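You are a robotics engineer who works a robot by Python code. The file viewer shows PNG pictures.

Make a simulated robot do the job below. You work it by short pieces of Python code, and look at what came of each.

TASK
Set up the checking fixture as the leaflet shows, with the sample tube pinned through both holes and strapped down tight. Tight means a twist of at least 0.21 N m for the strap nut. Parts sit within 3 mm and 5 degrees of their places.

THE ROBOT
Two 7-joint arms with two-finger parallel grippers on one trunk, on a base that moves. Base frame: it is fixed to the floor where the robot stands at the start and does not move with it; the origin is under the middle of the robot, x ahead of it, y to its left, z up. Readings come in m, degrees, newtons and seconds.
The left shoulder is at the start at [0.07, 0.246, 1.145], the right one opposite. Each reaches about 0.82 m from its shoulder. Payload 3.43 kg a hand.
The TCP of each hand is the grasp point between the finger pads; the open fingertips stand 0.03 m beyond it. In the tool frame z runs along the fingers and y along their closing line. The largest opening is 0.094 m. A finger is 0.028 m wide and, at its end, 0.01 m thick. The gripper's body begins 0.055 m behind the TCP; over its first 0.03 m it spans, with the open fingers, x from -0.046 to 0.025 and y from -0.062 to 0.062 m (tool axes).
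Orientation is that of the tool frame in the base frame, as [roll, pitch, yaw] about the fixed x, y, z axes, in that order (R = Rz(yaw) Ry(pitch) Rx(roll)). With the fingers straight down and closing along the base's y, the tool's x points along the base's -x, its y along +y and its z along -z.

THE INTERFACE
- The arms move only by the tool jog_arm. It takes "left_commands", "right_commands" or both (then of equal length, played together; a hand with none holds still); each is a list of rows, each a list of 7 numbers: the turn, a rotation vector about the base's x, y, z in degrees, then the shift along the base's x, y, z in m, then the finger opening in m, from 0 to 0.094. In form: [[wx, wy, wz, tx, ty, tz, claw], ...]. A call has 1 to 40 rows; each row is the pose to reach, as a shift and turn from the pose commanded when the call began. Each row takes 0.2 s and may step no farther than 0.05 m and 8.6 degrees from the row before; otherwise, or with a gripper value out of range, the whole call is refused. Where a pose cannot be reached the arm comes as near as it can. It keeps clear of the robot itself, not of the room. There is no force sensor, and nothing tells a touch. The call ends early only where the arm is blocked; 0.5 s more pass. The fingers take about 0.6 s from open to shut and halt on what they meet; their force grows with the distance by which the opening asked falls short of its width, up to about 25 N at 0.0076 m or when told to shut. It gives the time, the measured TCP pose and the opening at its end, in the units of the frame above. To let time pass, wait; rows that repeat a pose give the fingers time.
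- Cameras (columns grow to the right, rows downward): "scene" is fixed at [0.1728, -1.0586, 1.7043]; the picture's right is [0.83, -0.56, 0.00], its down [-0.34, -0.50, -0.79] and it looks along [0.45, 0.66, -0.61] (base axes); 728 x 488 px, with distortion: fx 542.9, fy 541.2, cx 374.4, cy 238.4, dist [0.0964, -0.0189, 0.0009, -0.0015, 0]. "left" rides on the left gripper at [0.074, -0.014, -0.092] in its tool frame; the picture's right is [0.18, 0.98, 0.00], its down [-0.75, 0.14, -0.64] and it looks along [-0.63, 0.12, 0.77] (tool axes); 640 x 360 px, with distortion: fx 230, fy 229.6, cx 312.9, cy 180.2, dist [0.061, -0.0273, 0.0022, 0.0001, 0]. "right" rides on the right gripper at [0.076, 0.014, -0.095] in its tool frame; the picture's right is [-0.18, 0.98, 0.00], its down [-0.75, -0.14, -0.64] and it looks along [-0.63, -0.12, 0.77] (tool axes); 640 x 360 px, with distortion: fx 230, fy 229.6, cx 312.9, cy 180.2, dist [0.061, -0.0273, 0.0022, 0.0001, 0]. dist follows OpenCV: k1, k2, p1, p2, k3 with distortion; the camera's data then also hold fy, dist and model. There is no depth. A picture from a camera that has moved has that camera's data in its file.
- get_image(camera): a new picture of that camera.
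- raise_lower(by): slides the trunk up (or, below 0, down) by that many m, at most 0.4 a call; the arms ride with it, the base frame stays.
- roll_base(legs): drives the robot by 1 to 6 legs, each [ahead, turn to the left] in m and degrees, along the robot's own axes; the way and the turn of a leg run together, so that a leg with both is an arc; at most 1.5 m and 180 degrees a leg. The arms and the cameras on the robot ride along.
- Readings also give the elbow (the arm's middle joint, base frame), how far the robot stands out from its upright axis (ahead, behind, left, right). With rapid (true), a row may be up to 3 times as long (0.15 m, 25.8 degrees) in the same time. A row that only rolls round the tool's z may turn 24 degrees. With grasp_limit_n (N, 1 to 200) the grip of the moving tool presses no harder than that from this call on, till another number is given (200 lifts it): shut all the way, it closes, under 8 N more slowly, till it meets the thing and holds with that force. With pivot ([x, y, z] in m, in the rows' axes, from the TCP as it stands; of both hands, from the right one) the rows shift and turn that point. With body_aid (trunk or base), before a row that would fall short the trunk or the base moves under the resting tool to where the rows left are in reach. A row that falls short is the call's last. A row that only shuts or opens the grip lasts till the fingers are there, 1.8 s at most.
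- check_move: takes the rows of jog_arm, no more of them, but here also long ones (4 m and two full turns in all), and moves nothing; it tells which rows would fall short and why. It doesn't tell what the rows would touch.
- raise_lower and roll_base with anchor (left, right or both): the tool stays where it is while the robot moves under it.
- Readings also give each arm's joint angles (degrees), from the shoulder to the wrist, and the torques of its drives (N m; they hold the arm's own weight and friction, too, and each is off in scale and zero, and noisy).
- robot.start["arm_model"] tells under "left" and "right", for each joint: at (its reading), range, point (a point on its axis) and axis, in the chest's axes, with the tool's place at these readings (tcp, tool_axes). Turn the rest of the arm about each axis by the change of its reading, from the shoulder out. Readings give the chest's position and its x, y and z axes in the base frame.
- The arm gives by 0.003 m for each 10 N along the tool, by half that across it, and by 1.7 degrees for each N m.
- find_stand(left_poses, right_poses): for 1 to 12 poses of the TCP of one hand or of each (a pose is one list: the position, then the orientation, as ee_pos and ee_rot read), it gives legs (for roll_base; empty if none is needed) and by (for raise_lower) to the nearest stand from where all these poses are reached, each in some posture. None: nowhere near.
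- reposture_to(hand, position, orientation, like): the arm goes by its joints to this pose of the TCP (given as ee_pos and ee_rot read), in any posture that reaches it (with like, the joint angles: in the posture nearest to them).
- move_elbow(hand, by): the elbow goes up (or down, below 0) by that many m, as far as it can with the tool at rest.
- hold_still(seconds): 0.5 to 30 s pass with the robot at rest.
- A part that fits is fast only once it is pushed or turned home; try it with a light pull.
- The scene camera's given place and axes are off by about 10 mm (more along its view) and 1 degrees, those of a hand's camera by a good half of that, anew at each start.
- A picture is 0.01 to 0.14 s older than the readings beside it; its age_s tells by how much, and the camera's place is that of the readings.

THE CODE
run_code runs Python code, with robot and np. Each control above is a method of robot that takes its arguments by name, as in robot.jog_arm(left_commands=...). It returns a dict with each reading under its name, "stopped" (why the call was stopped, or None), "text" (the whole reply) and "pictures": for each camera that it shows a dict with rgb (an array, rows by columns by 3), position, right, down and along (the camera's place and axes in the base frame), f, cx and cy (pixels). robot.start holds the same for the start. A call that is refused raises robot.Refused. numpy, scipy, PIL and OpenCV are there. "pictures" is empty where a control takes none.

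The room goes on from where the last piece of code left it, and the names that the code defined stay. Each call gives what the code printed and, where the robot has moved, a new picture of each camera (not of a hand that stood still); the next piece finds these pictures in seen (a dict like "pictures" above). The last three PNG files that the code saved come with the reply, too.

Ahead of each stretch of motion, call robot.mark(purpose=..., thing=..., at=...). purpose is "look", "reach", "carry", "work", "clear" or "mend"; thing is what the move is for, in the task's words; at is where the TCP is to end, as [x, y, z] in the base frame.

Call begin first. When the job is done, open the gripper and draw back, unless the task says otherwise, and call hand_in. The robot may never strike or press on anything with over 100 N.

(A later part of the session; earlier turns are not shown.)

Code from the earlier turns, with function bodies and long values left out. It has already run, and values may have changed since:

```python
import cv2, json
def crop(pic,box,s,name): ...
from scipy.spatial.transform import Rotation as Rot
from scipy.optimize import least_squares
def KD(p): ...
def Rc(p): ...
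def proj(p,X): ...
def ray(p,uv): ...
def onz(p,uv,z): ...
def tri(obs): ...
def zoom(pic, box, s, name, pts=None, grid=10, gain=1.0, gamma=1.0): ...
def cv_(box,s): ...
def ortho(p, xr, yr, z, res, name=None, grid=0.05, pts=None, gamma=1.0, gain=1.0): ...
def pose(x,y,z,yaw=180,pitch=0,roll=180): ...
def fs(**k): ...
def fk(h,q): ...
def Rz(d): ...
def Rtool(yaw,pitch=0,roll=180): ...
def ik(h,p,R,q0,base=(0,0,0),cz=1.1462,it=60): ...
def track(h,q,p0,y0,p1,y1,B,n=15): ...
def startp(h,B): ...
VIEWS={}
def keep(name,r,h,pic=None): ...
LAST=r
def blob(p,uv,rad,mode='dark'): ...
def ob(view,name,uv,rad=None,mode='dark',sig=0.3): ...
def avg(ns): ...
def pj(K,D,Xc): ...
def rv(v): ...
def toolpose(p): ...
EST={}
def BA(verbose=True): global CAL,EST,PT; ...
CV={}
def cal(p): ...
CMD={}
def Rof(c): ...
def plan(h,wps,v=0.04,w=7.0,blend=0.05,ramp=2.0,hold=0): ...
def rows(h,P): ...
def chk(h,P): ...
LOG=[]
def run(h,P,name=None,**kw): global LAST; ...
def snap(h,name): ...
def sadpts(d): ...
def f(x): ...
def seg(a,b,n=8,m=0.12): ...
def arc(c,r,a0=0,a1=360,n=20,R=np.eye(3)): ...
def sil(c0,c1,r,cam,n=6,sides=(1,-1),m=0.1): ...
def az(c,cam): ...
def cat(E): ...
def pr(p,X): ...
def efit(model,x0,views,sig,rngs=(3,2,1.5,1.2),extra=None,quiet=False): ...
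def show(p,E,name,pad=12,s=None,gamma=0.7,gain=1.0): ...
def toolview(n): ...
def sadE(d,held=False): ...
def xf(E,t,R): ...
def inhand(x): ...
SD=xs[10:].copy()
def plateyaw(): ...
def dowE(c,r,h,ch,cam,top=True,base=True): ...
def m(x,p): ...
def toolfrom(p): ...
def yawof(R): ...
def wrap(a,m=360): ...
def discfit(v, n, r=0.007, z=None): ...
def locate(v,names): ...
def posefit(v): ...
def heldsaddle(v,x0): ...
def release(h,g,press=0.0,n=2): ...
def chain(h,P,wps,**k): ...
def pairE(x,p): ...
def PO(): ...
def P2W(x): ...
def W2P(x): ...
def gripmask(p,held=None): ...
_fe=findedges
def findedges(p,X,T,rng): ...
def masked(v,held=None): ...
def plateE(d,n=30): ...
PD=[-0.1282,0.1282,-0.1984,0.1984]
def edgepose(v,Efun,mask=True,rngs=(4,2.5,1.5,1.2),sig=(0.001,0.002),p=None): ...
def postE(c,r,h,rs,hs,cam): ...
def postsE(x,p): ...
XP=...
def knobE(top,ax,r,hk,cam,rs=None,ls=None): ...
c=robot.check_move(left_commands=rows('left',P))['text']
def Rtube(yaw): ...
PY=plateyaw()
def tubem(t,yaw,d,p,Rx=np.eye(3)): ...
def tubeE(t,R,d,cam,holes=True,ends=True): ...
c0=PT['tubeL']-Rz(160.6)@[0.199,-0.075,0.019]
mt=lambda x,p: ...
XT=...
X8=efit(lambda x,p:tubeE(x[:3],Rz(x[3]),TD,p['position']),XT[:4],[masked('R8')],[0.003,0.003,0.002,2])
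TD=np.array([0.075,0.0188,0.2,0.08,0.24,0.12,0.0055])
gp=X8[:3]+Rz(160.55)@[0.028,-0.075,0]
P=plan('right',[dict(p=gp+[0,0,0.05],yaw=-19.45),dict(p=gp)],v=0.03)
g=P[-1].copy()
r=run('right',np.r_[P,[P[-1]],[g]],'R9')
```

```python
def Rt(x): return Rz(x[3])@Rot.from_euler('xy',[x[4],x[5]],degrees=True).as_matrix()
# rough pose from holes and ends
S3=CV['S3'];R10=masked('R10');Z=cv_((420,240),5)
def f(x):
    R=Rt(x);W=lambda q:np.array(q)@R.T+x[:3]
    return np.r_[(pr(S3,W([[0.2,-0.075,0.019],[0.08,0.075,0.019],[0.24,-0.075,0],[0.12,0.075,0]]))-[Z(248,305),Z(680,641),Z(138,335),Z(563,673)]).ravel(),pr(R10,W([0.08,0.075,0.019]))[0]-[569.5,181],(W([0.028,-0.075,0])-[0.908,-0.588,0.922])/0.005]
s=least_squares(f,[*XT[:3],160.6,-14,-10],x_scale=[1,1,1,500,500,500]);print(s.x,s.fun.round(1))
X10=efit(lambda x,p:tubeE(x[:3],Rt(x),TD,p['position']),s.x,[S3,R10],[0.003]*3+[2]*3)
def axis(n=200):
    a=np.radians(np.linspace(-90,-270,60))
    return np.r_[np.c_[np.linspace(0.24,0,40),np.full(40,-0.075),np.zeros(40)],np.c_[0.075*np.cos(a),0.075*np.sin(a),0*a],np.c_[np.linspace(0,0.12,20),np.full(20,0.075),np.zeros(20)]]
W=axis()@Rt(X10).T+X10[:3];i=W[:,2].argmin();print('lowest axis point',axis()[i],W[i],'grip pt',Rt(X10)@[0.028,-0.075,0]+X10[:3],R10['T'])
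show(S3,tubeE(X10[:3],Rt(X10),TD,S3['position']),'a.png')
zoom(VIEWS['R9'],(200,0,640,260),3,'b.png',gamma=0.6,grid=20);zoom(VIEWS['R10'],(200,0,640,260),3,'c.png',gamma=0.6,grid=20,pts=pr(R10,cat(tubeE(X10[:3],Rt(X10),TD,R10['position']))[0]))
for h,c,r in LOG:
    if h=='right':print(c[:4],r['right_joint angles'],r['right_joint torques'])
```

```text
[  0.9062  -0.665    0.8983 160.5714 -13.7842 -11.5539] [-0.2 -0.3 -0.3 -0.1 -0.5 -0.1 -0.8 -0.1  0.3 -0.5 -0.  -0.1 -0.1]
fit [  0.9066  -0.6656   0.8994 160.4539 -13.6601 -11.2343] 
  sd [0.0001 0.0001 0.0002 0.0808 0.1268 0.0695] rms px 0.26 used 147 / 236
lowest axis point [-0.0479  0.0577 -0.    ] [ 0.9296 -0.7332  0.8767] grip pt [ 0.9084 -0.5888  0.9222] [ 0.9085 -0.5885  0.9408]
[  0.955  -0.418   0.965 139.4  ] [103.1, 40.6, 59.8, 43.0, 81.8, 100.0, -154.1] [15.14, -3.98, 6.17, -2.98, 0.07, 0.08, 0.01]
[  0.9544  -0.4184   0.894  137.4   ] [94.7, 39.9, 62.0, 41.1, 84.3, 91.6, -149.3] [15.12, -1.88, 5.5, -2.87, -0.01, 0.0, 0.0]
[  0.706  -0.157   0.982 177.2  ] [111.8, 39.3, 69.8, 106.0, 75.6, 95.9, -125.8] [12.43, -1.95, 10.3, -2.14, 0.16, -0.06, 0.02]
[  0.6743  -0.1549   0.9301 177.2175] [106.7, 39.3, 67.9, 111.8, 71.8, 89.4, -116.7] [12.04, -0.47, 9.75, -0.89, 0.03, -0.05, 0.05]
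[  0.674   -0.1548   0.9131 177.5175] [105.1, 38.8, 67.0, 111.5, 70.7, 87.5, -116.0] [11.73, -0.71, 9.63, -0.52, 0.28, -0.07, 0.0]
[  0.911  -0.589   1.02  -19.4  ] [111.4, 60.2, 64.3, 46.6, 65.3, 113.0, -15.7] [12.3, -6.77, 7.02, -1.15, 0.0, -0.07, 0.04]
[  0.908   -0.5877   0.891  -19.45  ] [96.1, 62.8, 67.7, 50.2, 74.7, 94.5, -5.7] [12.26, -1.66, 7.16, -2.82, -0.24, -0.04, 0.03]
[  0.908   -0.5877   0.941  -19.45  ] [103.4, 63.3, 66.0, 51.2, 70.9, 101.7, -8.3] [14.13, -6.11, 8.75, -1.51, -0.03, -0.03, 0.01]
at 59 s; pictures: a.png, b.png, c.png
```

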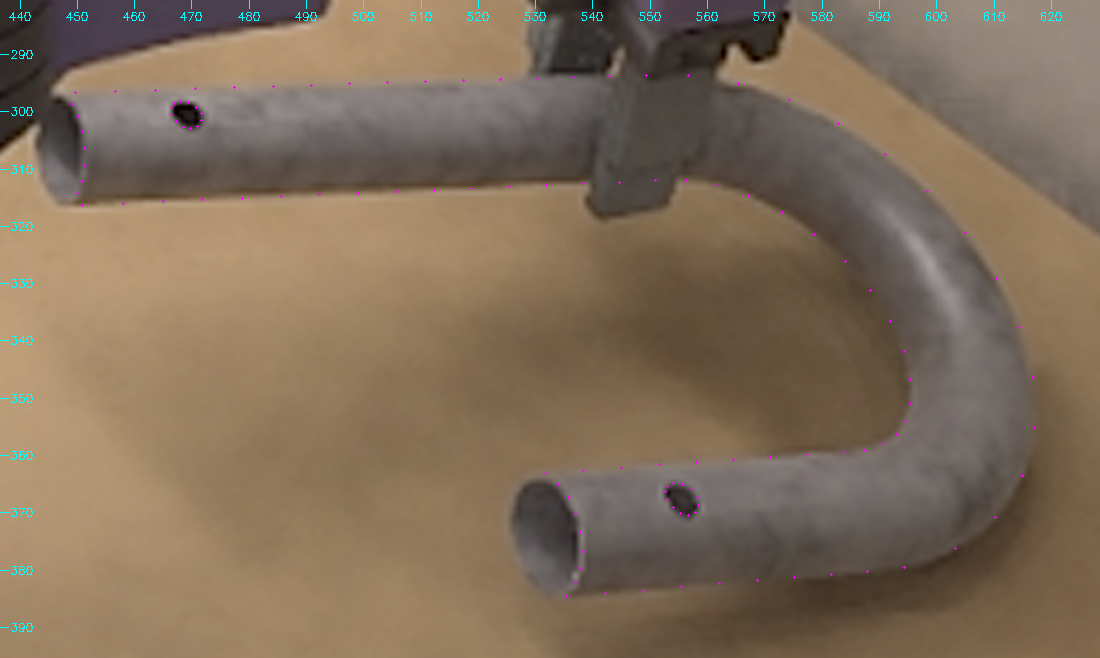

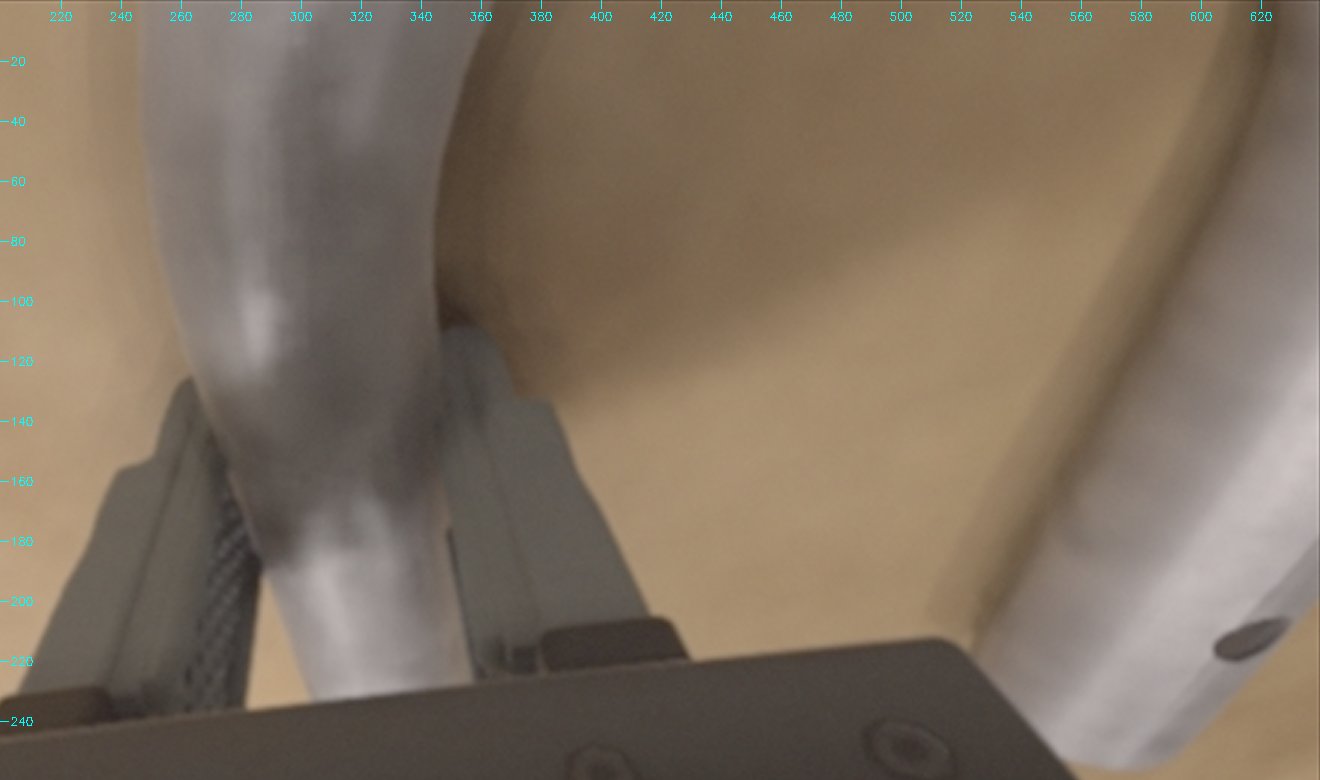

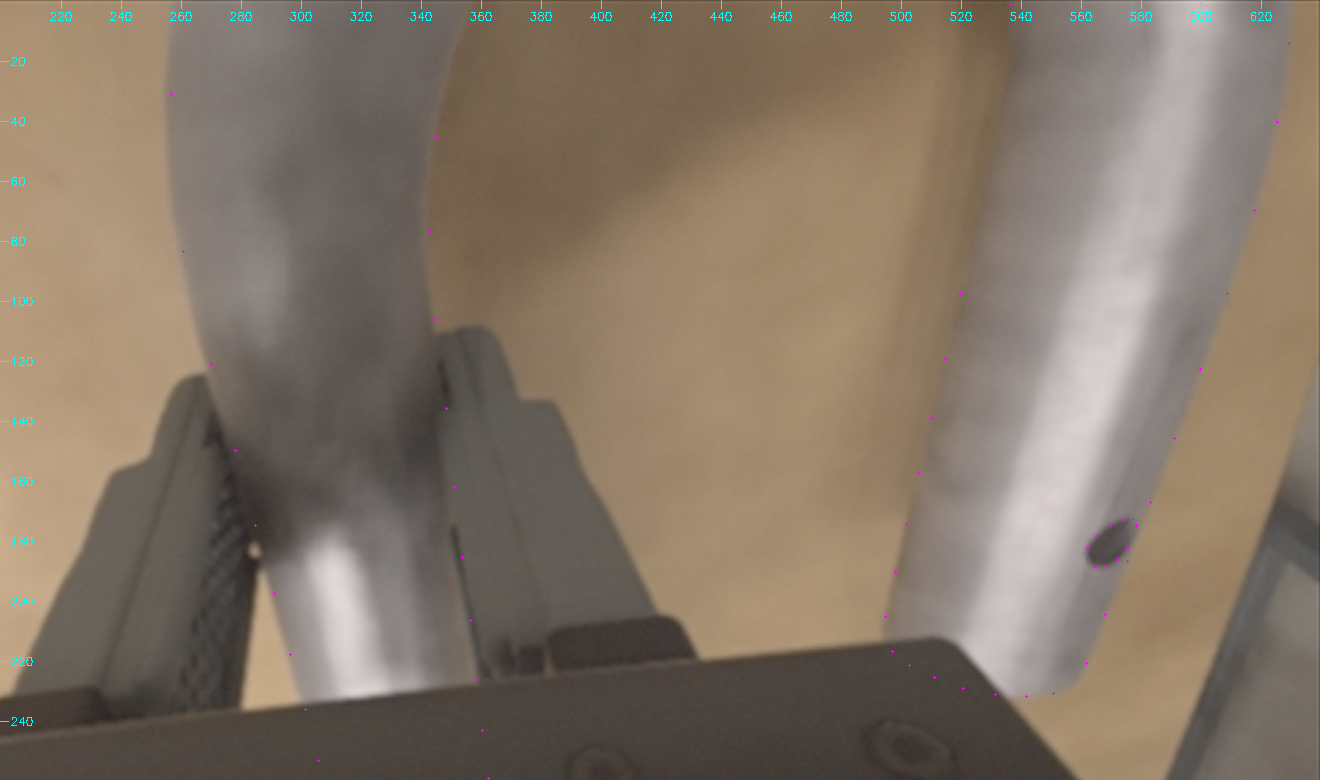

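```python
def lev(h,q):
    t,R,P,A=fk(h,q);g=np.array([0,0,9.81]);pts=[P[3],P[5],t]
    return np.array([[A[i]@np.cross(x-P[i],g) if (i<3 or k>0) else 0 for k,x in enumerate(pts)] for i in range(6)])
D=[(r['right_joint angles'],r['right_joint torques'],c) for h,c,r in LOG if h=='right']
D=[(robot.start['right_joint angles'],robot.start['right_joint torques'],None)]+D
Lv=np.array([lev('right',d[0]) for d in D]);Tq=np.array([d[1] for d in D])[:,:4];Q=np.array([d[0] for d in D])[:,:4]
use=[0,1,2,3,4,6,7]
def mod(x): return (Lv[:,:4,0]*x[0]+Lv[:,:4,1]*x[1])*(1+x[2:6])+x[6:10]
s=least_squares(lambda x:np.r_[((mod(x)-Tq)[use]/0.4).ravel(),x[2:6]/0.08,x[6:10]/0.6],[1,2]+[0]*8);print(s.x)
print((Tq-mod(s.x)).round(2));print('levers per kg',Lv[-1,:,2]);print(np.diff(Q,axis=0))
```

```text
[ 2.5255  2.4388 -0.1888  0.08    0.0955 -0.0394 -0.2189 -0.8572 -0.0932  0.0215]
[[-0.02  0.03  0.06  0.35]
 [-0.33 -0.89 -0.14  0.02]
 [-0.45 -0.22 -0.52  0.02]
 [ 0.17 -0.61  0.65 -0.13]
 [ 0.21  0.67  0.27  0.31]
 [-0.16  0.39  0.17  0.47]
 [ 0.1  -0.23 -0.13  0.44]
 [ 0.22  0.87 -0.22 -1.  ]
 [ 2.16 -1.6   1.13  0.15]]
levers per kg [ 4.6124 -0.8066  2.6016 -0.7186  0.0071  0.0001]
[[-34.4  17.1 -26.5 -54. ]
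 [ -8.4  -0.7   2.2  -1.9]
 [ 17.1  -0.6   7.8  64.9]
 [ -5.1   0.   -1.9   5.8]
 [ -1.6  -0.5  -0.9  -0.3]
 [  6.3  21.4  -2.7 -64.9]
 [-15.3   2.6   3.4   3.6]
 [  7.3   0.5  -1.7   1. ]]
at 59 s; pictures: none, as the robot has not moved
```

```python
qLn=LAST['left_joint angles'];qRn=LAST['right_joint angles'];print(LAST['chest position'],LAST['robot x, y, heading'],PO(),PY)
TY=PY-90; CF=P2W([0,0.0723,0.043])
GL=np.array([-0.0745*np.cos(np.radians(40)),0.0745*np.sin(np.radians(40)),0.015]);GR=np.array([0.10,-0.075,0.015]);G0=np.array([0.028,-0.075,0.015])
def arcend(d,th,b=(0.211,-0.18,17.67)):
    m=np.radians(b[2]+th/2);k=np.sinc(np.radians(th/2)/np.pi);return (b[0]+d*k*np.cos(m),b[1]+d*k*np.sin(m),b[2]+th)
def trk(h,q,L,B):
    (p0,y0)=L[0]
    for nm,p,y in L[1:]:
        for s in np.linspace(0,1,8): q,e,el=ik(h,np.array(p0)*(1-s)+np.array(p)*s,Rtool(y0*(1-s)+y*s),q,B,cz=1.133)
        print('  ',h,nm,np.round(p,3),q.round(0),round(e,3),el.round(2));p0,y0=p,y
for d,th,c in ((-0.08,-32,(0.585,-0.478,0.876)),(-0.09,-36,(0.60,-0.478,0.876))):
    B2=arcend(d,th);print(B2);c=np.array(c);Rr_=Rz(TY);up=np.array([0,0,0.11])
    trk('left',qLn,[(CMD['left'][:3],87),('anchor',CMD['left'][:3],87),('hover',c+Rr_@GL+up,TY+50),('pick',c+Rr_@GL,TY+50),('up',CF+Rr_@GL+up*0.7,TY+50),('place',CF+Rr_@GL,TY+50),('pinB',(0.718,0.303,1.02),87),('gH',(0.673,-0.156,1.04),87),('rH',(0.517,-0.267,0.98),87),('sN',(0.487,-0.128,0.97),87)],B2)
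    trk('right',qRn,[(CMD['right'][:3],-19),('G1',(0.64,-0.54,0.891),87),('G2',c+Rr_@G0,87),('pick',c+Rr_@GR,87),('up',CF+Rr_@GR+up*0.7,87),('place',CF+Rr_@GR,87)],B2)
trk('right',qRn,[(CMD['right'][:3],-19),('G1',(0.64,-0.54,0.891),87)],(0.211,-0.18,17.67))
```

```text
[0.212, -0.1801, 1.1336] [0.2142, -0.1819, 17.5] [ 0.5976 -0.1433  0.877 ] -2.900598661787825
(np.float64(0.13206925375981948), np.float64(-0.18230124605246056), -14.329999999999998)
   left anchor [0.714 0.254 1.015] [ 118.   84.   71.   83.  -46. -123.  -37.] 0.0 [0.39 0.3  1.15]
   left hover [ 0.636 -0.423  1.001] [  97.  -12.   90.   46.  -46. -115. -113.] 0.0 [ 0.51 -0.11  1.17]
   left pick [ 0.636 -0.423  0.891] [  86.  -12.   85.   46.  -58. -102. -119.] 0.0 [ 0.51 -0.11  1.11]
   left up [ 0.652 -0.017  1.012] [ 102.   67.   87.  112.  -42. -119. -124.] 0.0 [0.46 0.25 1.16]
   left place [ 0.652 -0.017  0.935] [  93.   68.   85.  113.  -56. -106. -130.] 0.0 [0.46 0.26 1.14]
   left pinB [0.718 0.303 1.02 ] [ 106.   84.   85.   74.  -47. -126.  -44.] 0.0 [0.39 0.3  1.15]
   left gH [ 0.673 -0.156  1.04 ] [ 108.   41.   83.   95.  -38. -114.   13.] 0.0 [0.52 0.14 1.2 ]
   left rH [ 0.517 -0.267  0.98 ] [ 106.   25.   81.  112.  -46. -100.   37.] 0.0 [0.54 0.07 1.21]
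   left sN [ 0.487 -0.128  0.97 ] [ 109.   55.   78.  138.  -49. -102.   34.] 0.0 [0.49 0.21 1.19]
   right G1 [ 0.64  -0.54   0.891] [110.  33.  51.  81.  90.  79. -87.] 0.0 [ 0.34 -0.63  1.2 ]
   right G2 [ 0.509 -0.502  0.891] [122.  50.  44. 117.  79.  75. -66.] 0.0 [ 0.27 -0.68  1.22]
   right pick [ 0.505 -0.574  0.891] [126.  58.  39. 113.  78.  78. -78.] 0.0 [ 0.23 -0.7   1.21]
   right up [ 0.521 -0.167  1.012] [121.  -1.  74.  93.  96.  89. -42.] 0.0 [ 0.39 -0.47  1.28]
   right place [ 0.521 -0.167  0.935] [114.  -3.  69.  94.  91.  80. -36.] 0.0 [ 0.41 -0.46  1.24]
(np.float64(0.12247462046177701), np.float64(-0.1794901247782935), -18.33)
   left anchor [0.714 0.254 1.015] [ 119.   89.   72.   84.  -46. -126.  -36.] 0.0 [0.39 0.3  1.14]
   left hover [ 0.651 -0.423  1.001] [  97.   -7.   89.   45.  -46. -114. -114.] 0.0 [ 0.51 -0.12  1.17]
   left pick [ 0.651 -0.423  0.891] [  87.   -7.   84.   46.  -57. -101. -120.] 0.0 [ 0.51 -0.12  1.11]
   left up [ 0.652 -0.017  1.012] [ 105.   73.   85.  113.  -42. -119. -124.] 0.0 [0.46 0.25 1.16]
   left place [ 0.652 -0.017  0.935] [  95.   74.   83.  115.  -56. -106. -130.] 0.0 [0.45 0.25 1.14]
   left pinB [0.718 0.303 1.02 ] [ 105.   89.   87.   75.  -47. -128.  -43.] 0.0 [0.39 0.3  1.14]
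   left gH [ 0.673 -0.156  1.04 ] [ 106.   46.   85.   97.  -39. -117.   16.] 0.0 [0.53 0.14 1.19]
   left rH [ 0.517 -0.267  0.98 ] [ 104.   30.   83.  114.  -47. -103.   40.] 0.0 [0.55 0.07 1.19]
   left sN [ 0.487 -0.128  0.97 ] [ 106.   61.   81.  140.  -49. -105.   37.] 0.0 [0.5  0.21 1.17]
   right G1 [ 0.64  -0.54   0.891] [  85.   -6.   46.    2.   97.  111. -134.] 0.071 [ 0.4  -0.47  1.09]
   right G2 [ 0.524 -0.502  0.891] [  83.   -9.   53.    2.   83.  124. -139.] 0.173 [ 0.4  -0.46  1.08]
   right pick [ 0.52  -0.574  0.891] [  83.    1.   73.    2.   65.  123. -148.] 0.161 [ 0.39 -0.5   1.09]
   right up [ 0.521 -0.167  1.012] [ 76.  -9. 113.  87.  11. 150. -78.] 0.0 [ 0.4  -0.45  1.08]
   right place [ 0.521 -0.167  0.935] [ 64.  -8. 111.  88.   4. 145. -77.] 0.0 [ 0.38 -0.45  1.02]
   right G1 [ 0.64  -0.54   0.891] [105. 118.  69. 129.  45. 108. -91.] 0.0 [ 0.34 -0.68  1.09]
at 59 s; pictures: none, as the robot has not moved
```

```python
gp2=X8[:3]+Rz(160.55)@[0.10,-0.075,0];gp2[2]=0.891
P=plan('right',[dict(d=[0,0,-0.046])],v=0.015)
g=P[-1].copy();g[6]=0.06
P=np.r_[P,[P[-1]],[g]]
P=chain('right',P,[dict(p=gp2)],v=0.03)
g=P[-1].copy();g[6]=0.0
P=np.r_[P,[P[-1]],[g]]
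robot.mark(purpose='mend',thing='sample tube',at=[float(a) for a in gp2])
run('right',P,'R11');snap('scene','S4')
X11=efit(lambda x,p:tubeE(x[:3],Rt(x),TD,p['position']),[*X8,0,0],[CV['S4'],masked('R11')],[0.003]*3+[2]*3,rngs=(5,3,2,1.5))
```

```text
t 63.0 cmd [  0.8401  -0.5637   0.891  -19.45     0.       0.       0.    ] err mm [-2.5 -0.3  1.1] rot [-0.16 -0.16  0.05] w 0.0368
  q [103.6, 78.9, 65.4, 79.7, 65.9, 94.9, 8.5] tq [9.82, -5.73, 10.21, -1.45, -0.11, 0.2, 0.05] el [0.517, -0.6358, 1.1421]
fit [  0.9085  -0.6688   0.8775 160.4747   0.0866   0.2227] 
  sd [0.0001 0.0002 0.0002 0.0918 0.1222 0.131 ] rms px 0.31 used 124 / 236
at 63 s; pictures: scene, right
```

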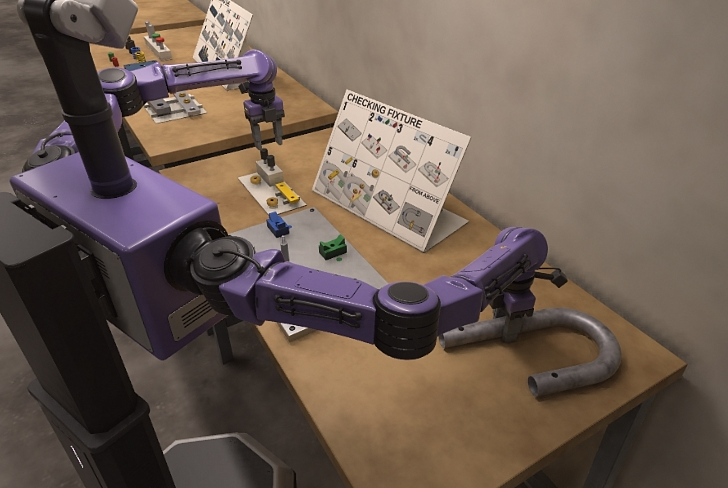

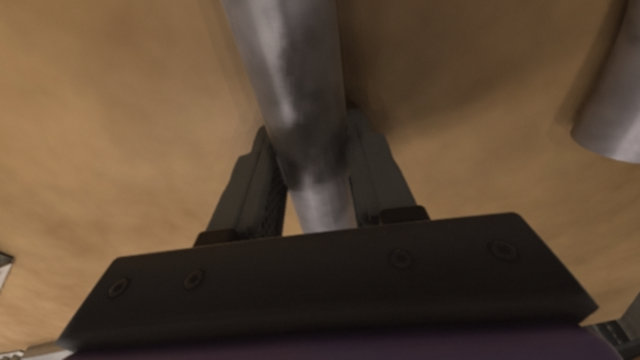

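```python
P=plan('right',[dict(p=[0.60,-0.578,0.8915],yaw=87.1)],v=0.02,w=5.5,ramp=3)
c=robot.check_move(right_commands=rows('right',P))['text'];print(len(P),c)
if 'every row' in c:
    robot.mark(purpose='carry',thing='sample tube',at=[0.60,-0.578,0.8915])
    run('right',P,'R12');snap('scene','S5')
```

```text
23 every row is in reach
t 68.0 cmd [ 0.6    -0.578   0.8915 87.1     0.      0.      0.    ] err mm [-0.5 -0.8  1.6] rot [ 0.2  -0.01 -0.5 ] w 0.0368
  q [91.8, 127.7, 79.2, 131.3, 52.0, 100.8, -96.1] tq [0.24, -0.83, 8.96, 1.7, 0.2, 0.17, -0.16] el [0.2806, -0.6731, 1.1216]
at 68 s; pictures: scene, right
```

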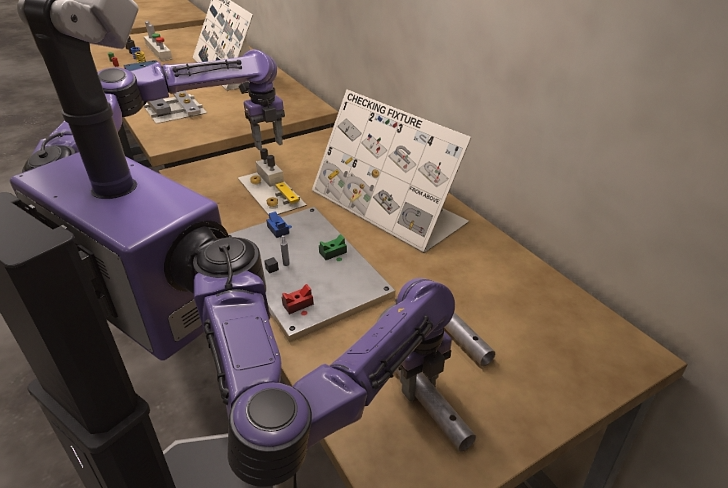

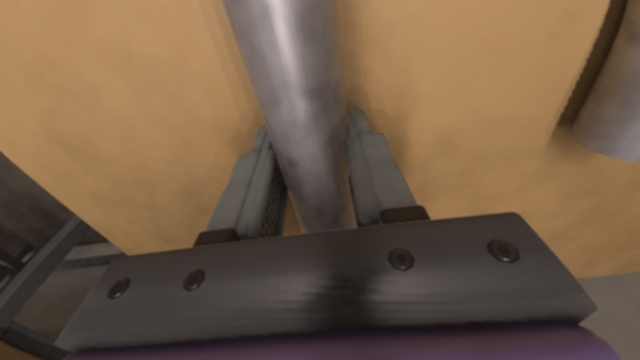

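```python
def sadall():
    return {'red':(P2W([-0.0749,-0.1277,0]),PY),'green':(P2W([0.0751,-0.0080,0]),PY),'blue':(P2W([0.0002,0.1468,0]),PY+90)}
def sadwire(d):
    a,b,hb,c,ht,x1,x2,rh,aw=d;E=[]
    for s in (1,-1):
        E+=[seg([a,s*b,0],[-a,s*b,0]),seg([a,s*b,hb],[-a,s*b,hb]),seg([s*a,b,0],[s*a,-b,0]),seg([s*a,b,hb],[s*a,-b,hb]),seg([s*a,c,ht],[s*a,-c,ht])]
    return E
show(CV['S5'],sum([xf(sadwire(SD),t,Rz(y)) for t,y in sadall().values()],[]),'a.png')
robot.mark(purpose='reach',thing='sample tube',at=[0.63,-0.423,0.891])
r=robot.roll_base(legs=[[-0.09,-32]],anchor='both');LAST=r;print(r['text'])
```

```text
clock: 73.9
left_ee_pos: [0.713, 0.254, 1.0137]
left_ee_rot: [179.8, 0.1, 87.1]
left_grip_width: 0.0501
left_joint angles: [117.6, 82.1, 70.2, 80.9, -46.0, -121.2, -38.7]
left_joint torques: [10.72, -7.07, 7.46, -0.43, 0.06, 0.01, 0.01]
left_elbow: [0.3827, 0.3008, 1.1534]
right_ee_pos: [0.6007, -0.5777, 0.8938]
right_ee_rot: [-179.9, -0.3, 87.0]
right_grip_width: 0.0368
right_joint angles: [94.1, 48.6, 76.6, 87.1, 64.6, 95.7, -92.4]
right_joint torques: [14.89, -0.91, 10.82, -0.29, 0.21, 0.07, -0.04]
right_elbow: [0.2857, -0.683, 1.1389]
trunk travel left (down, up): [-0.712, 0.128]
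robot x, y, heading: [0.1222, -0.1851, -14.2]
stands out: [0.613, 0.272, 0.669, 0.517]
chest position: [0.1222, -0.1818, 1.1313]
chest axes: [[0.969, -0.2472, -0.0004], [0.2472, 0.969, 0.0002], [0.0003, -0.0003, 1.0]]
at 74 s; pictures: scene, a.png
```

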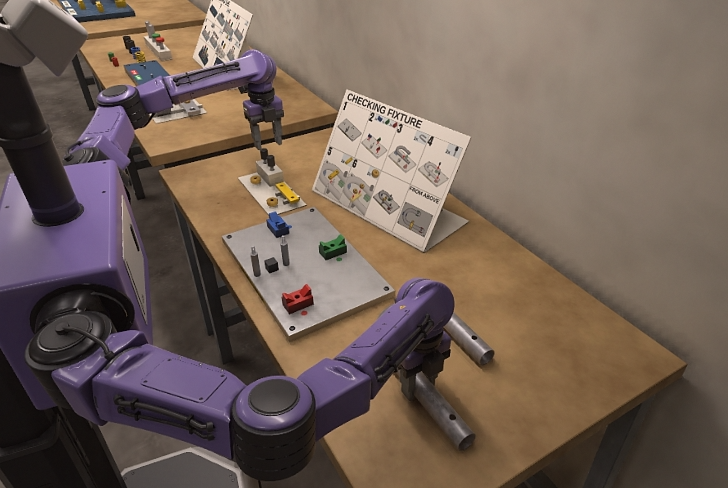

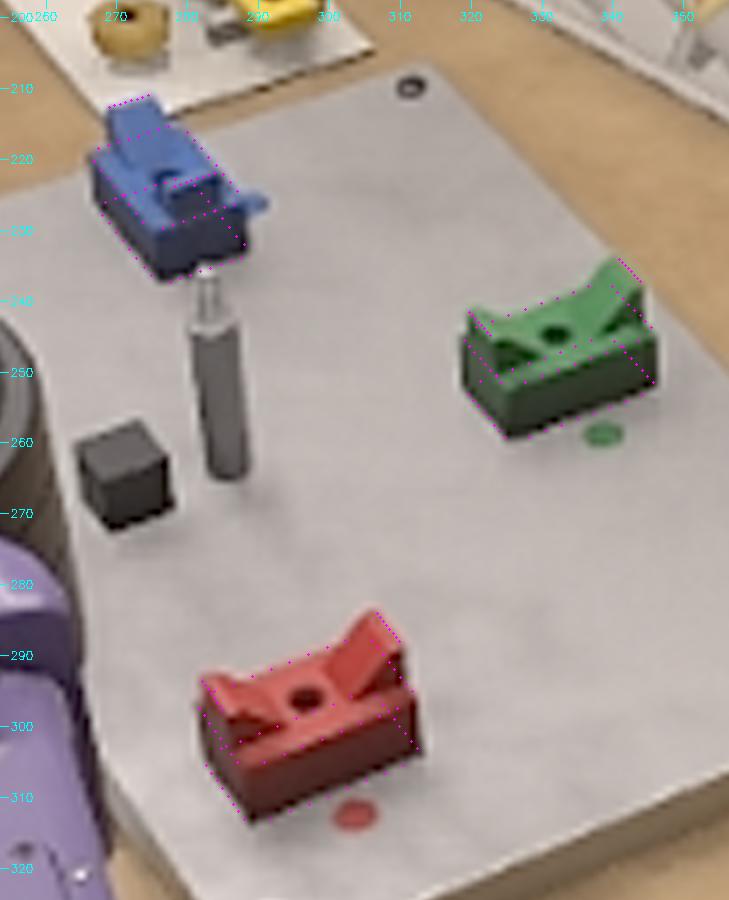

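```python
def pad(P,n): return np.r_[P,[P[-1]]*(n-len(P))] if len(P)<n else P
def rep(h,r):
    R=Rot.from_euler('xyz',r[h+'_ee_rot'],degrees=True).as_matrix()
    print(h,'cmd',CMD[h],'err mm',((np.array(r[h+'_ee_pos'])-CMD[h][:3])*1000).round(1),'rot',Rot.from_matrix(R@Rof(CMD[h]).T).as_rotvec(degrees=True).round(2),'w',r[h+'_grip_width'])
    print('  q',r[h+'_joint angles'],'tq',r[h+'_joint torques'],'el',r[h+'_elbow'])
def chk2(PL,PR):
    n=max(len(PL),len(PR));c=robot.check_move(left_commands=rows('left',pad(PL,n)),right_commands=rows('right',pad(PR,n)))['text'];print(n,c);return 'every row' in c
def run2(PL,PR,nl=None,nr=None,**kw):
    global LAST
    n=max(len(PL),len(PR));r=robot.jog_arm(left_commands=rows('left',pad(PL,n)),right_commands=rows('right',pad(PR,n)),**kw);LAST=r
    if r['stopped']: print('STOPPED',r['stopped'],r['text'])
    else: CMD['left']=PL[-1].copy();CMD['right']=PR[-1].copy()
    print('t',r['clock'],r['chest position'])
    for h,nm in (('left',nl),('right',nr)):
        rep(h,r);LOG.append((h,CMD[h].copy(),{k:v for k,v in r.items() if k!='pictures'}))
        if nm:snap(h,nm)
    return r
gr=np.array([0.492,-0.571,0.891]);c=gr-Rz(TY)@GR;gl=c+Rz(TY)@GL;print(c,gl,TY)
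PR=plan('right',[dict(p=gr)],v=0.015)
PL=plan('left',[dict(p=[0.66,-0.2,1.04],yaw=-5,b=0.15),dict(p=gl+[0,0,0.10],yaw=TY+50,g=0.066)],w=8)
if chk2(chain('left',PL,[dict(p=gl)]),PR):
    robot.mark(purpose='reach',thing='sample tube',at=[float(a) for a in gl])
    run2(PL,PR,'L11','R13');snap('scene','S6')
```

```text
[ 0.572  -0.4749  0.876 ] [ 0.6227 -0.4203  0.891 ] -92.90059866178782
25 every row is in reach
t 78.7 [0.1225, -0.1814, 1.1314]
left cmd [  0.6227  -0.4203   0.991  -42.9006   0.       0.       0.066 ] err mm [-3.3  0.9 -2.6] rot [-0.07 -0.07  0.2 ] w 0.0688
  q [96.0, -9.8, 89.9, 50.2, -47.3, -113.5, -110.9] tq [17.87, 1.06, 5.59, -0.57, -0.09, 0.1, 0.01] el [0.5013, -0.1024, 1.1599]
right cmd [ 0.492 -0.571  0.891 87.1    0.     0.     0.   ] err mm [-0.6  0.2  0.6] rot [ 0.2  -0.01 -0.2 ] w 0.0368
  q [97.0, 67.8, 74.2, 114.4, 59.6, 96.2, -83.9] tq [10.62, -2.67, 9.87, 0.19, 0.1, 0.39, -0.08] el [0.1954, -0.7209, 1.1374]
at 79 s; pictures: scene, right, left
```

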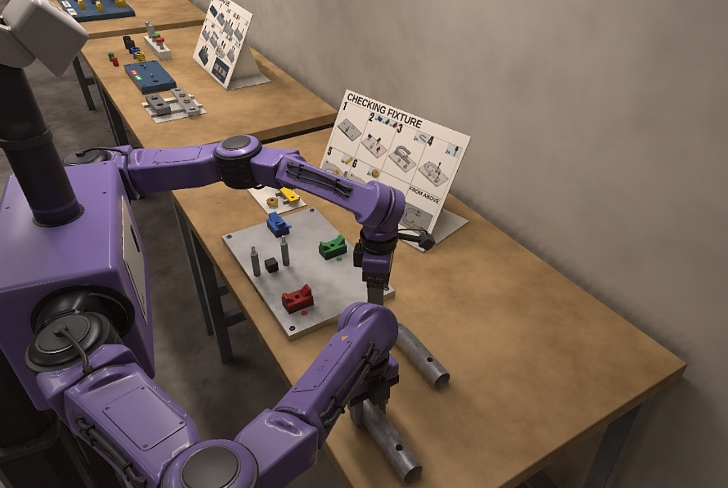

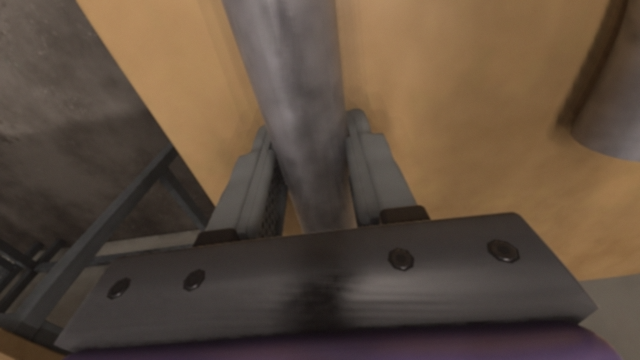

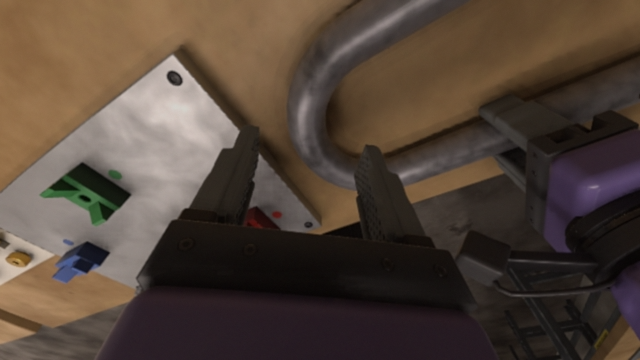

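```python
locate('L11',['sFR','dG','sNR']);
t,R=posefit('L11');print('left tool',t,t-CMD['left'][:3])
def fittube(x0,views,rngs=(5,3,2,1.5),sig=None):
    return efit(lambda x,p:tubeE(x[:3],Rt(x),TD,p['position']),x0,views,sig or [0.003]*3+[2]*3,rngs=rngs)
pl=masked('L11');pl['mask'][60:,470:]=1
ps=dict(CV['S6']);mk=np.ones((488,728),np.uint8);cv2.fillPoly(mk,[np.int32([(402,318),(460,370),(445,395),(402,365)]),np.int32([(385,410),(430,465),(410,490),(370,440)])],0);ps['mask']=mk
def findedges(p,X,T,rng):
    Xc=(X-p['position'])@Rc(p);ok=(Xc[:,2]>0.02)&(np.hypot(Xc[:,0],Xc[:,1])<1.65*Xc[:,2])
    e,n,w=_fe(p,X,T,rng);w=w*ok
    if p.get('mask') is not None:
        H,W=p['mask'].shape;u=np.round(np.clip(np.nan_to_num(e),0,[W-1,H-1])).astype(int);w=w*(p['mask'][u[:,1],u[:,0]]==0)
    return e,n,w
X12=fittube([*c,TY,0,0],[pl,masked('R13'),ps])
show(pl,tubeE(X12[:3],Rt(X12),TD,pl['position']),'a.png');show(ps,tubeE(X12[:3],Rt(X12),TD,ps['position']),'b.png')
print('left grip',X12[:3]+Rz(X12[3])@GL,'right',X12[:3]+Rz(X12[3])@GR,CV['R13']['T'])
```

```text
posefit L11 d [ 0.   0.2  0.1 -1.2  1.5 -0.5] res [-0.2 -0.1  0.4 -0.4 -0.2  0.7]
left tool [ 0.6193 -0.4201  0.9889] [-0.0034  0.0003 -0.0021]
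fit [  0.5721  -0.4735   0.8764 -92.959   -0.1518  -0.0017] 
  sd [0.0001 0.0001 0.0002 0.0469 0.0994 0.1009] rms px 0.21 used 115 / 354
left grip [ 0.6229 -0.4189  0.8914] right [ 0.492  -0.5695  0.8914] [ 0.4917 -0.5705  0.8916]
at 79 s; pictures: a.png, b.png
```

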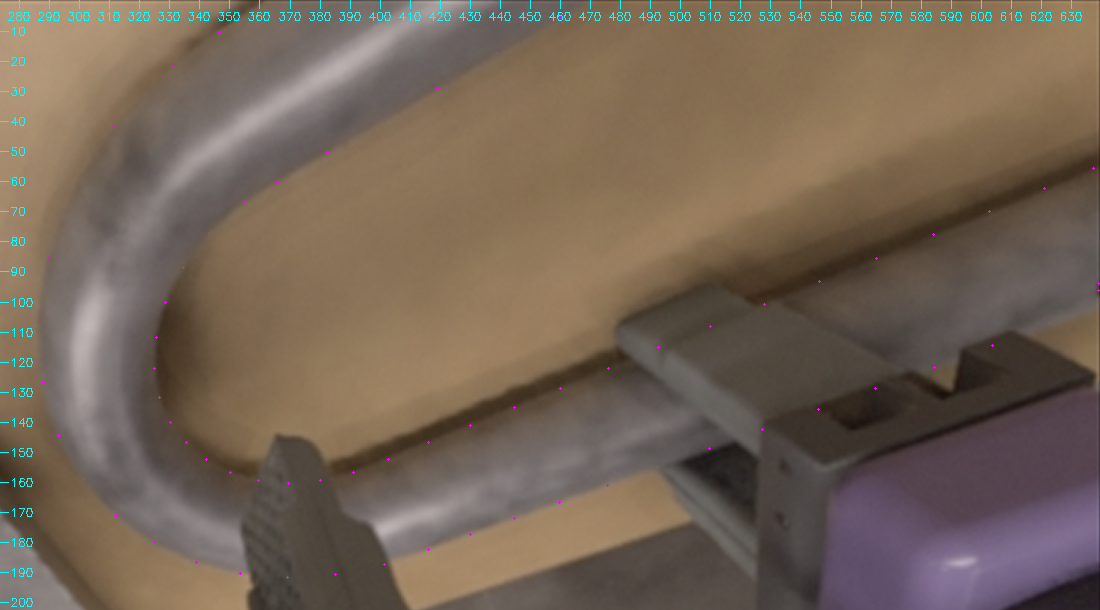

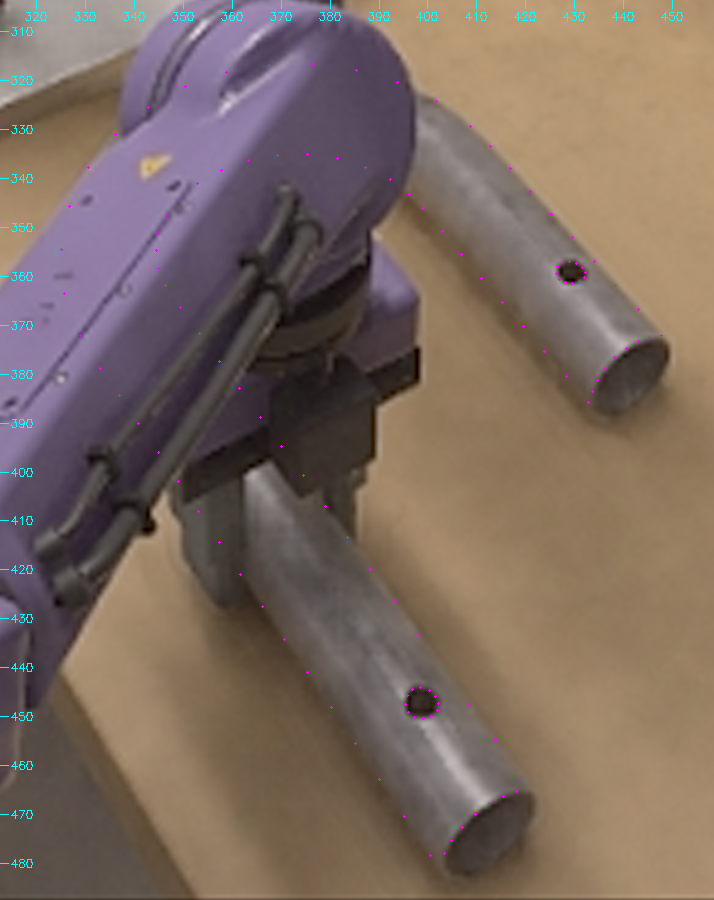

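```python
CMD['left'][:3]+=[-0.0028,0.0003,-0.0018]
gl=np.array([0.6229,-0.4189,0.891])
robot.mark(purpose='reach',thing='sample tube',at=[float(a) for a in gl])
P=plan('left',[dict(p=gl+[0,0,0.04]),dict(p=gl)],v=0.025)
g=P[-1].copy();g[6]=0.0
r=run('left',np.r_[P,[P[-1]],[g]],'L12')
if 0.035<r['left_grip_width']<0.043 and not r['stopped']:
    robot.mark(purpose='carry',thing='sample tube',at=[0.652,-0.017,0.935])
    run2(plan('left',[dict(d=[0,0,0.04])],v=0.012),plan('right',[dict(d=[0,0,0.04])],v=0.012),'L13','R14');snap('scene','S7')
    def scm(v,dy=0,dx=0):
        ps=dict(CV[v]);ps['mask']=np.roll(mk,(dy,dx),(0,1));return ps
    X13=fittube(X12+[0,0,0.04,0,0,0],[masked('L13'),masked('R14'),scm('S7',-12,0)])
    show(CV['S7'],tubeE(X13[:3],Rt(X13),TD,CV['S7']['position']),'a.png')
```

```text
t 81.3 cmd [  0.6229  -0.4189   0.891  -42.9006   0.       0.       0.    ] err mm [ 0.7 -1.  -0.2] rot [0.07 0.07 0.  ] w 0.0387
  q [87.9, -10.3, 83.5, 49.2, -56.1, -101.3, -117.8] tq [18.75, 0.52, 5.51, -1.96, -0.39, -0.32, 0.02] el [0.5004, -0.1073, 1.1128]
t 82.9 [0.1235, -0.1822, 1.1228]
left cmd [  0.6229  -0.4189   0.931  -42.9006   0.       0.       0.    ] err mm [ 1.7 -0.4 -0.7] rot [ 0.06  0.21 -0.2 ] w 0.0387
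  q [92.1, -10.1, 85.5, 49.6, -51.4, -106.3, -115.6] tq [20.4, 1.27, 5.96, -2.34, -0.51, -0.49, 0.09] el [0.5034, -0.1055, 1.1303]
right cmd [ 0.492 -0.571  0.931 87.1    0.     0.     0.   ] err mm [0.6 0.1 1.6] rot [ 0.01  0.2  -0.4 ] w 0.0368
  q [103.7, 68.0, 74.5, 114.8, 61.3, 103.2, -87.5] tq [11.08, -2.17, 10.27, -0.67, 0.02, 0.49, -0.03] el [0.1926, -0.7191, 1.1458]
fit [  0.5738  -0.4741   0.9165 -93.0968  -0.1493  -0.2106] 
  sd [0.0001 0.0001 0.0002 0.0522 0.058  0.101 ] rms px 0.25 used 114 / 354
at 83 s; pictures: scene, right, left, a.png
```

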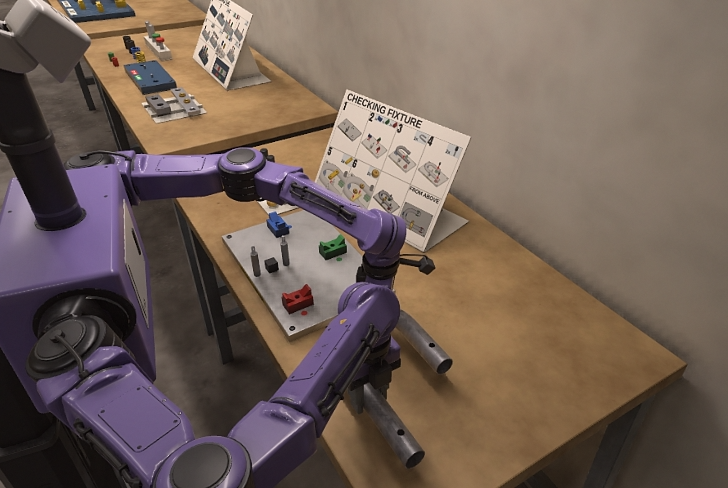

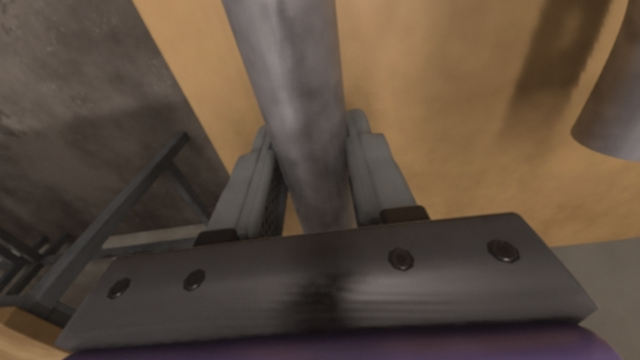

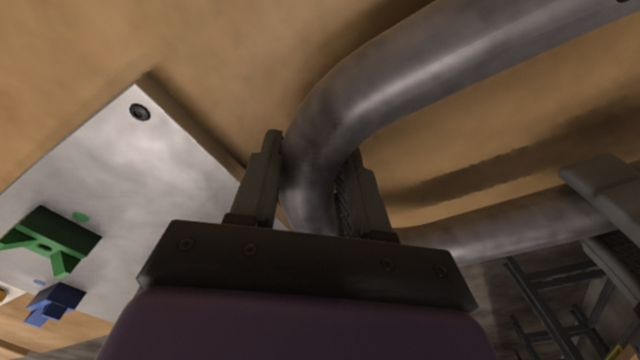

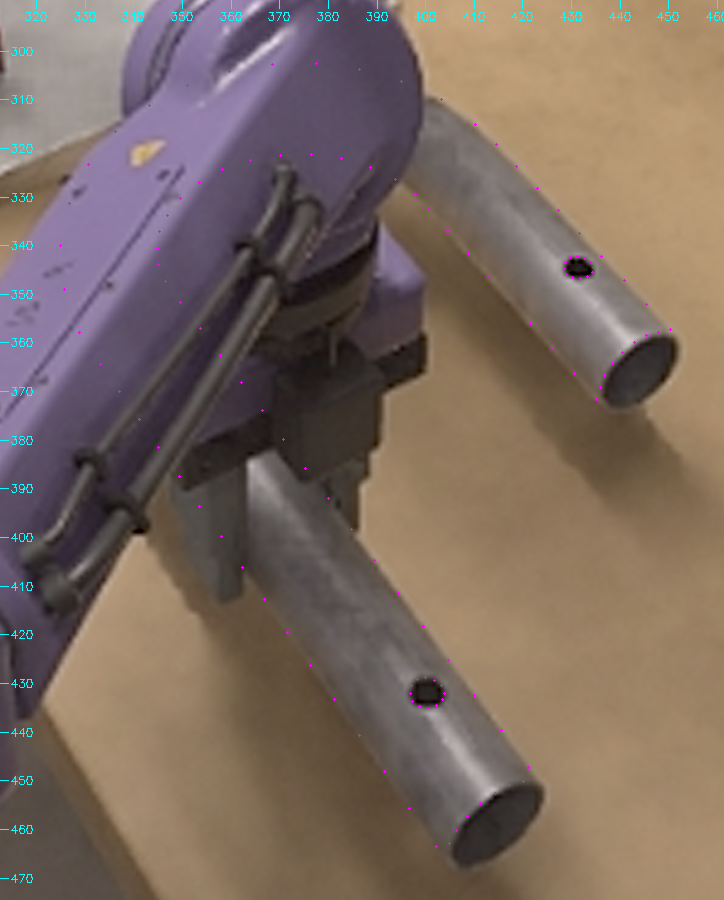

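```python
d=CF-X13[:3];print(CF,d)
W=[dict(d=[0,0,0.08],b=0.035),dict(d=[d[0],d[1],0],b=0.025),dict(d=[0,0,d[2]-0.08+0.012])]
PL=plan('left',W,v=0.027,ramp=3);PR=plan('right',W,v=0.027,ramp=3)
if chk2(PL,PR):
    run2(PL,PR,'L14','R15');snap('scene','S8')
```

```text
[ 0.6013 -0.0711  0.92  ] [0.0274 0.4029 0.0035]
23 every row is in reach
t 88.1 [0.1232, -0.1816, 1.1211]
left cmd [  0.6503  -0.016    0.9465 -42.9006   0.       0.       0.    ] err mm [ 1.7 -1.2 -3. ] rot [-0.28 -0.01 -0.3 ] w 0.0388
  q [93.9, 67.2, 87.8, 111.1, -52.4, -110.2, -129.5] tq [14.05, -0.26, 9.11, -2.34, -0.88, -0.09, 0.24] el [0.4475, 0.251, 1.125]
right cmd [ 0.5194 -0.1681  0.9465 87.1     0.      0.      0.    ] err mm [1.7 2.1 1.3] rot [ 0.12  0.39 -0.6 ] w 0.0368
  q [97.3, 1.0, 86.5, 92.2, 64.7, 104.4, -42.9] tq [12.06, -0.1, 11.37, 0.42, 0.6, 0.35, -0.13] el [0.4133, -0.4861, 1.1552]
at 88 s; pictures: scene, right, left
```

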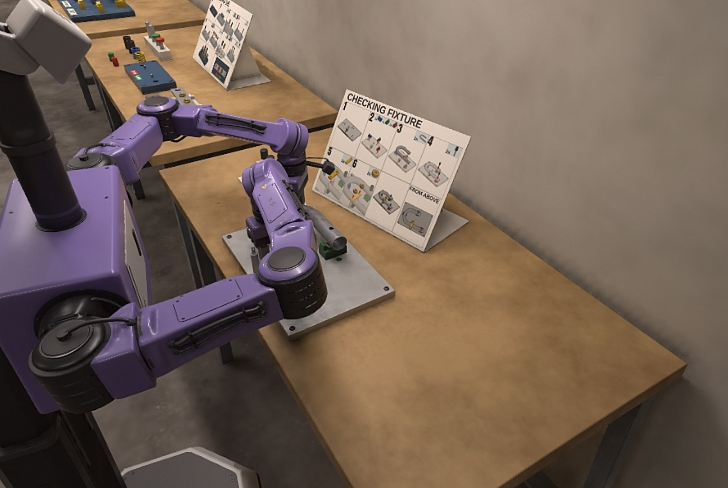

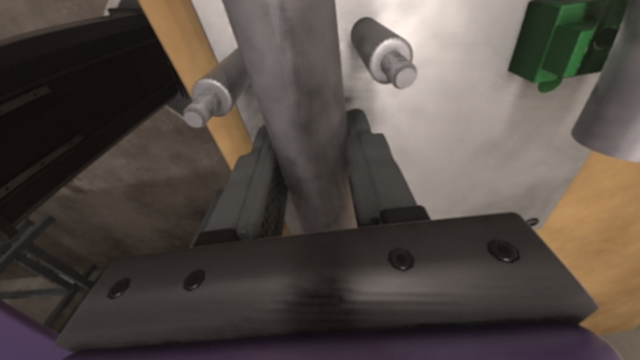

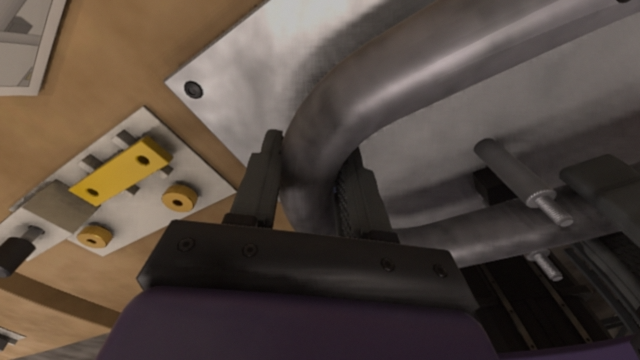

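```python
def farpost(q): return postsE(XP,q)[7:]
p=cal(VIEWS['L14']);p['mask']=gripmask(p);p['mask'][:,270:440]=1;p['mask'][200:,:]=1;p['mask'][:,600:]=1;p['mask'][:60,440:]=1
print(edgepose('L14',lambda q:plateE(PD,60)[1:3]+[arc(PT['sFL'],0.0063)]+farpost(q)[:3],p=p))
p=cal(VIEWS['R15']);p['mask']=gripmask(p);p['mask'][:,225:345]=1;p['mask'][:160,575:]=1
gs=sadall()['green'];a,b,hb=SD[:3]
print(edgepose('R15',lambda q:plateE(PD,60)+postsE(XP,q)[1:3]+farpost(q)[:3]+xf([seg([-a,b,0],[-a,-b,0]),seg([-a,-b,0],[-a,-b,hb])],gs[0],Rz(gs[1])),p=p))
pl=masked('L14');pl['mask'][140:,470:]=1;pr_=masked('R15')
X14=fittube([*(CF+[0,0,0.012]),TY,0,0],[pl,pr_]);print('target',CF,TY)
show(CV['L14'],tubeE(X14[:3],Rt(X14),TD,pl['position'])+plateE(PD,60)+postsE(XP,CV['L14']),'a.png',s=2.2)
show(CV['R15'],tubeE(X14[:3],Rt(X14),TD,pr_['position'])+plateE(PD,60)+postsE(XP,CV['R15'])+xf(sadwire(SD),gs[0],Rz(gs[1])),'b.png',s=2.2)
zoom(VIEWS['R15'],(330,0,440,110),9,'c.png',gamma=0.8)
```

```text
fit [-0.0001  0.0002 -0.0003  0.0015 -0.0005  0.0001] 
  sd [0.0002 0.0002 0.0002 0.0019 0.0019 0.001 ] rms px 0.17 used 70 / 163
(array([ 0.6515, -0.0171,  0.9434]), array([[ 0.7287, -0.6848,  0.0009],
       [-0.6848, -0.7287, -0.0026],
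       [ 0.0025,  0.0012, -1.    ]]))
fit [-0.0002 -0.0009 -0.0003  0.0011 -0.0018 -0.0012] 
  sd [0.0001 0.0001 0.0002 0.001  0.001  0.0006] rms px 0.08 used 63 / 295
(array([ 0.5205, -0.1673,  0.9474]), array([[ 0.0605,  0.9982, -0.0052],
       [ 0.9982, -0.0604,  0.0026],
       [ 0.0023, -0.0054, -1.    ]]))
fit [  0.601   -0.0705   0.9305 -93.3863   0.0049  -0.7398] 
  sd [0.0001 0.0001 0.0002 0.0753 0.0932 0.1406] rms px 0.15 used 33 / 236
target [ 0.6013 -0.0711  0.92  ] -92.90059866178782
at 88 s; pictures: a.png, b.png, c.png
```

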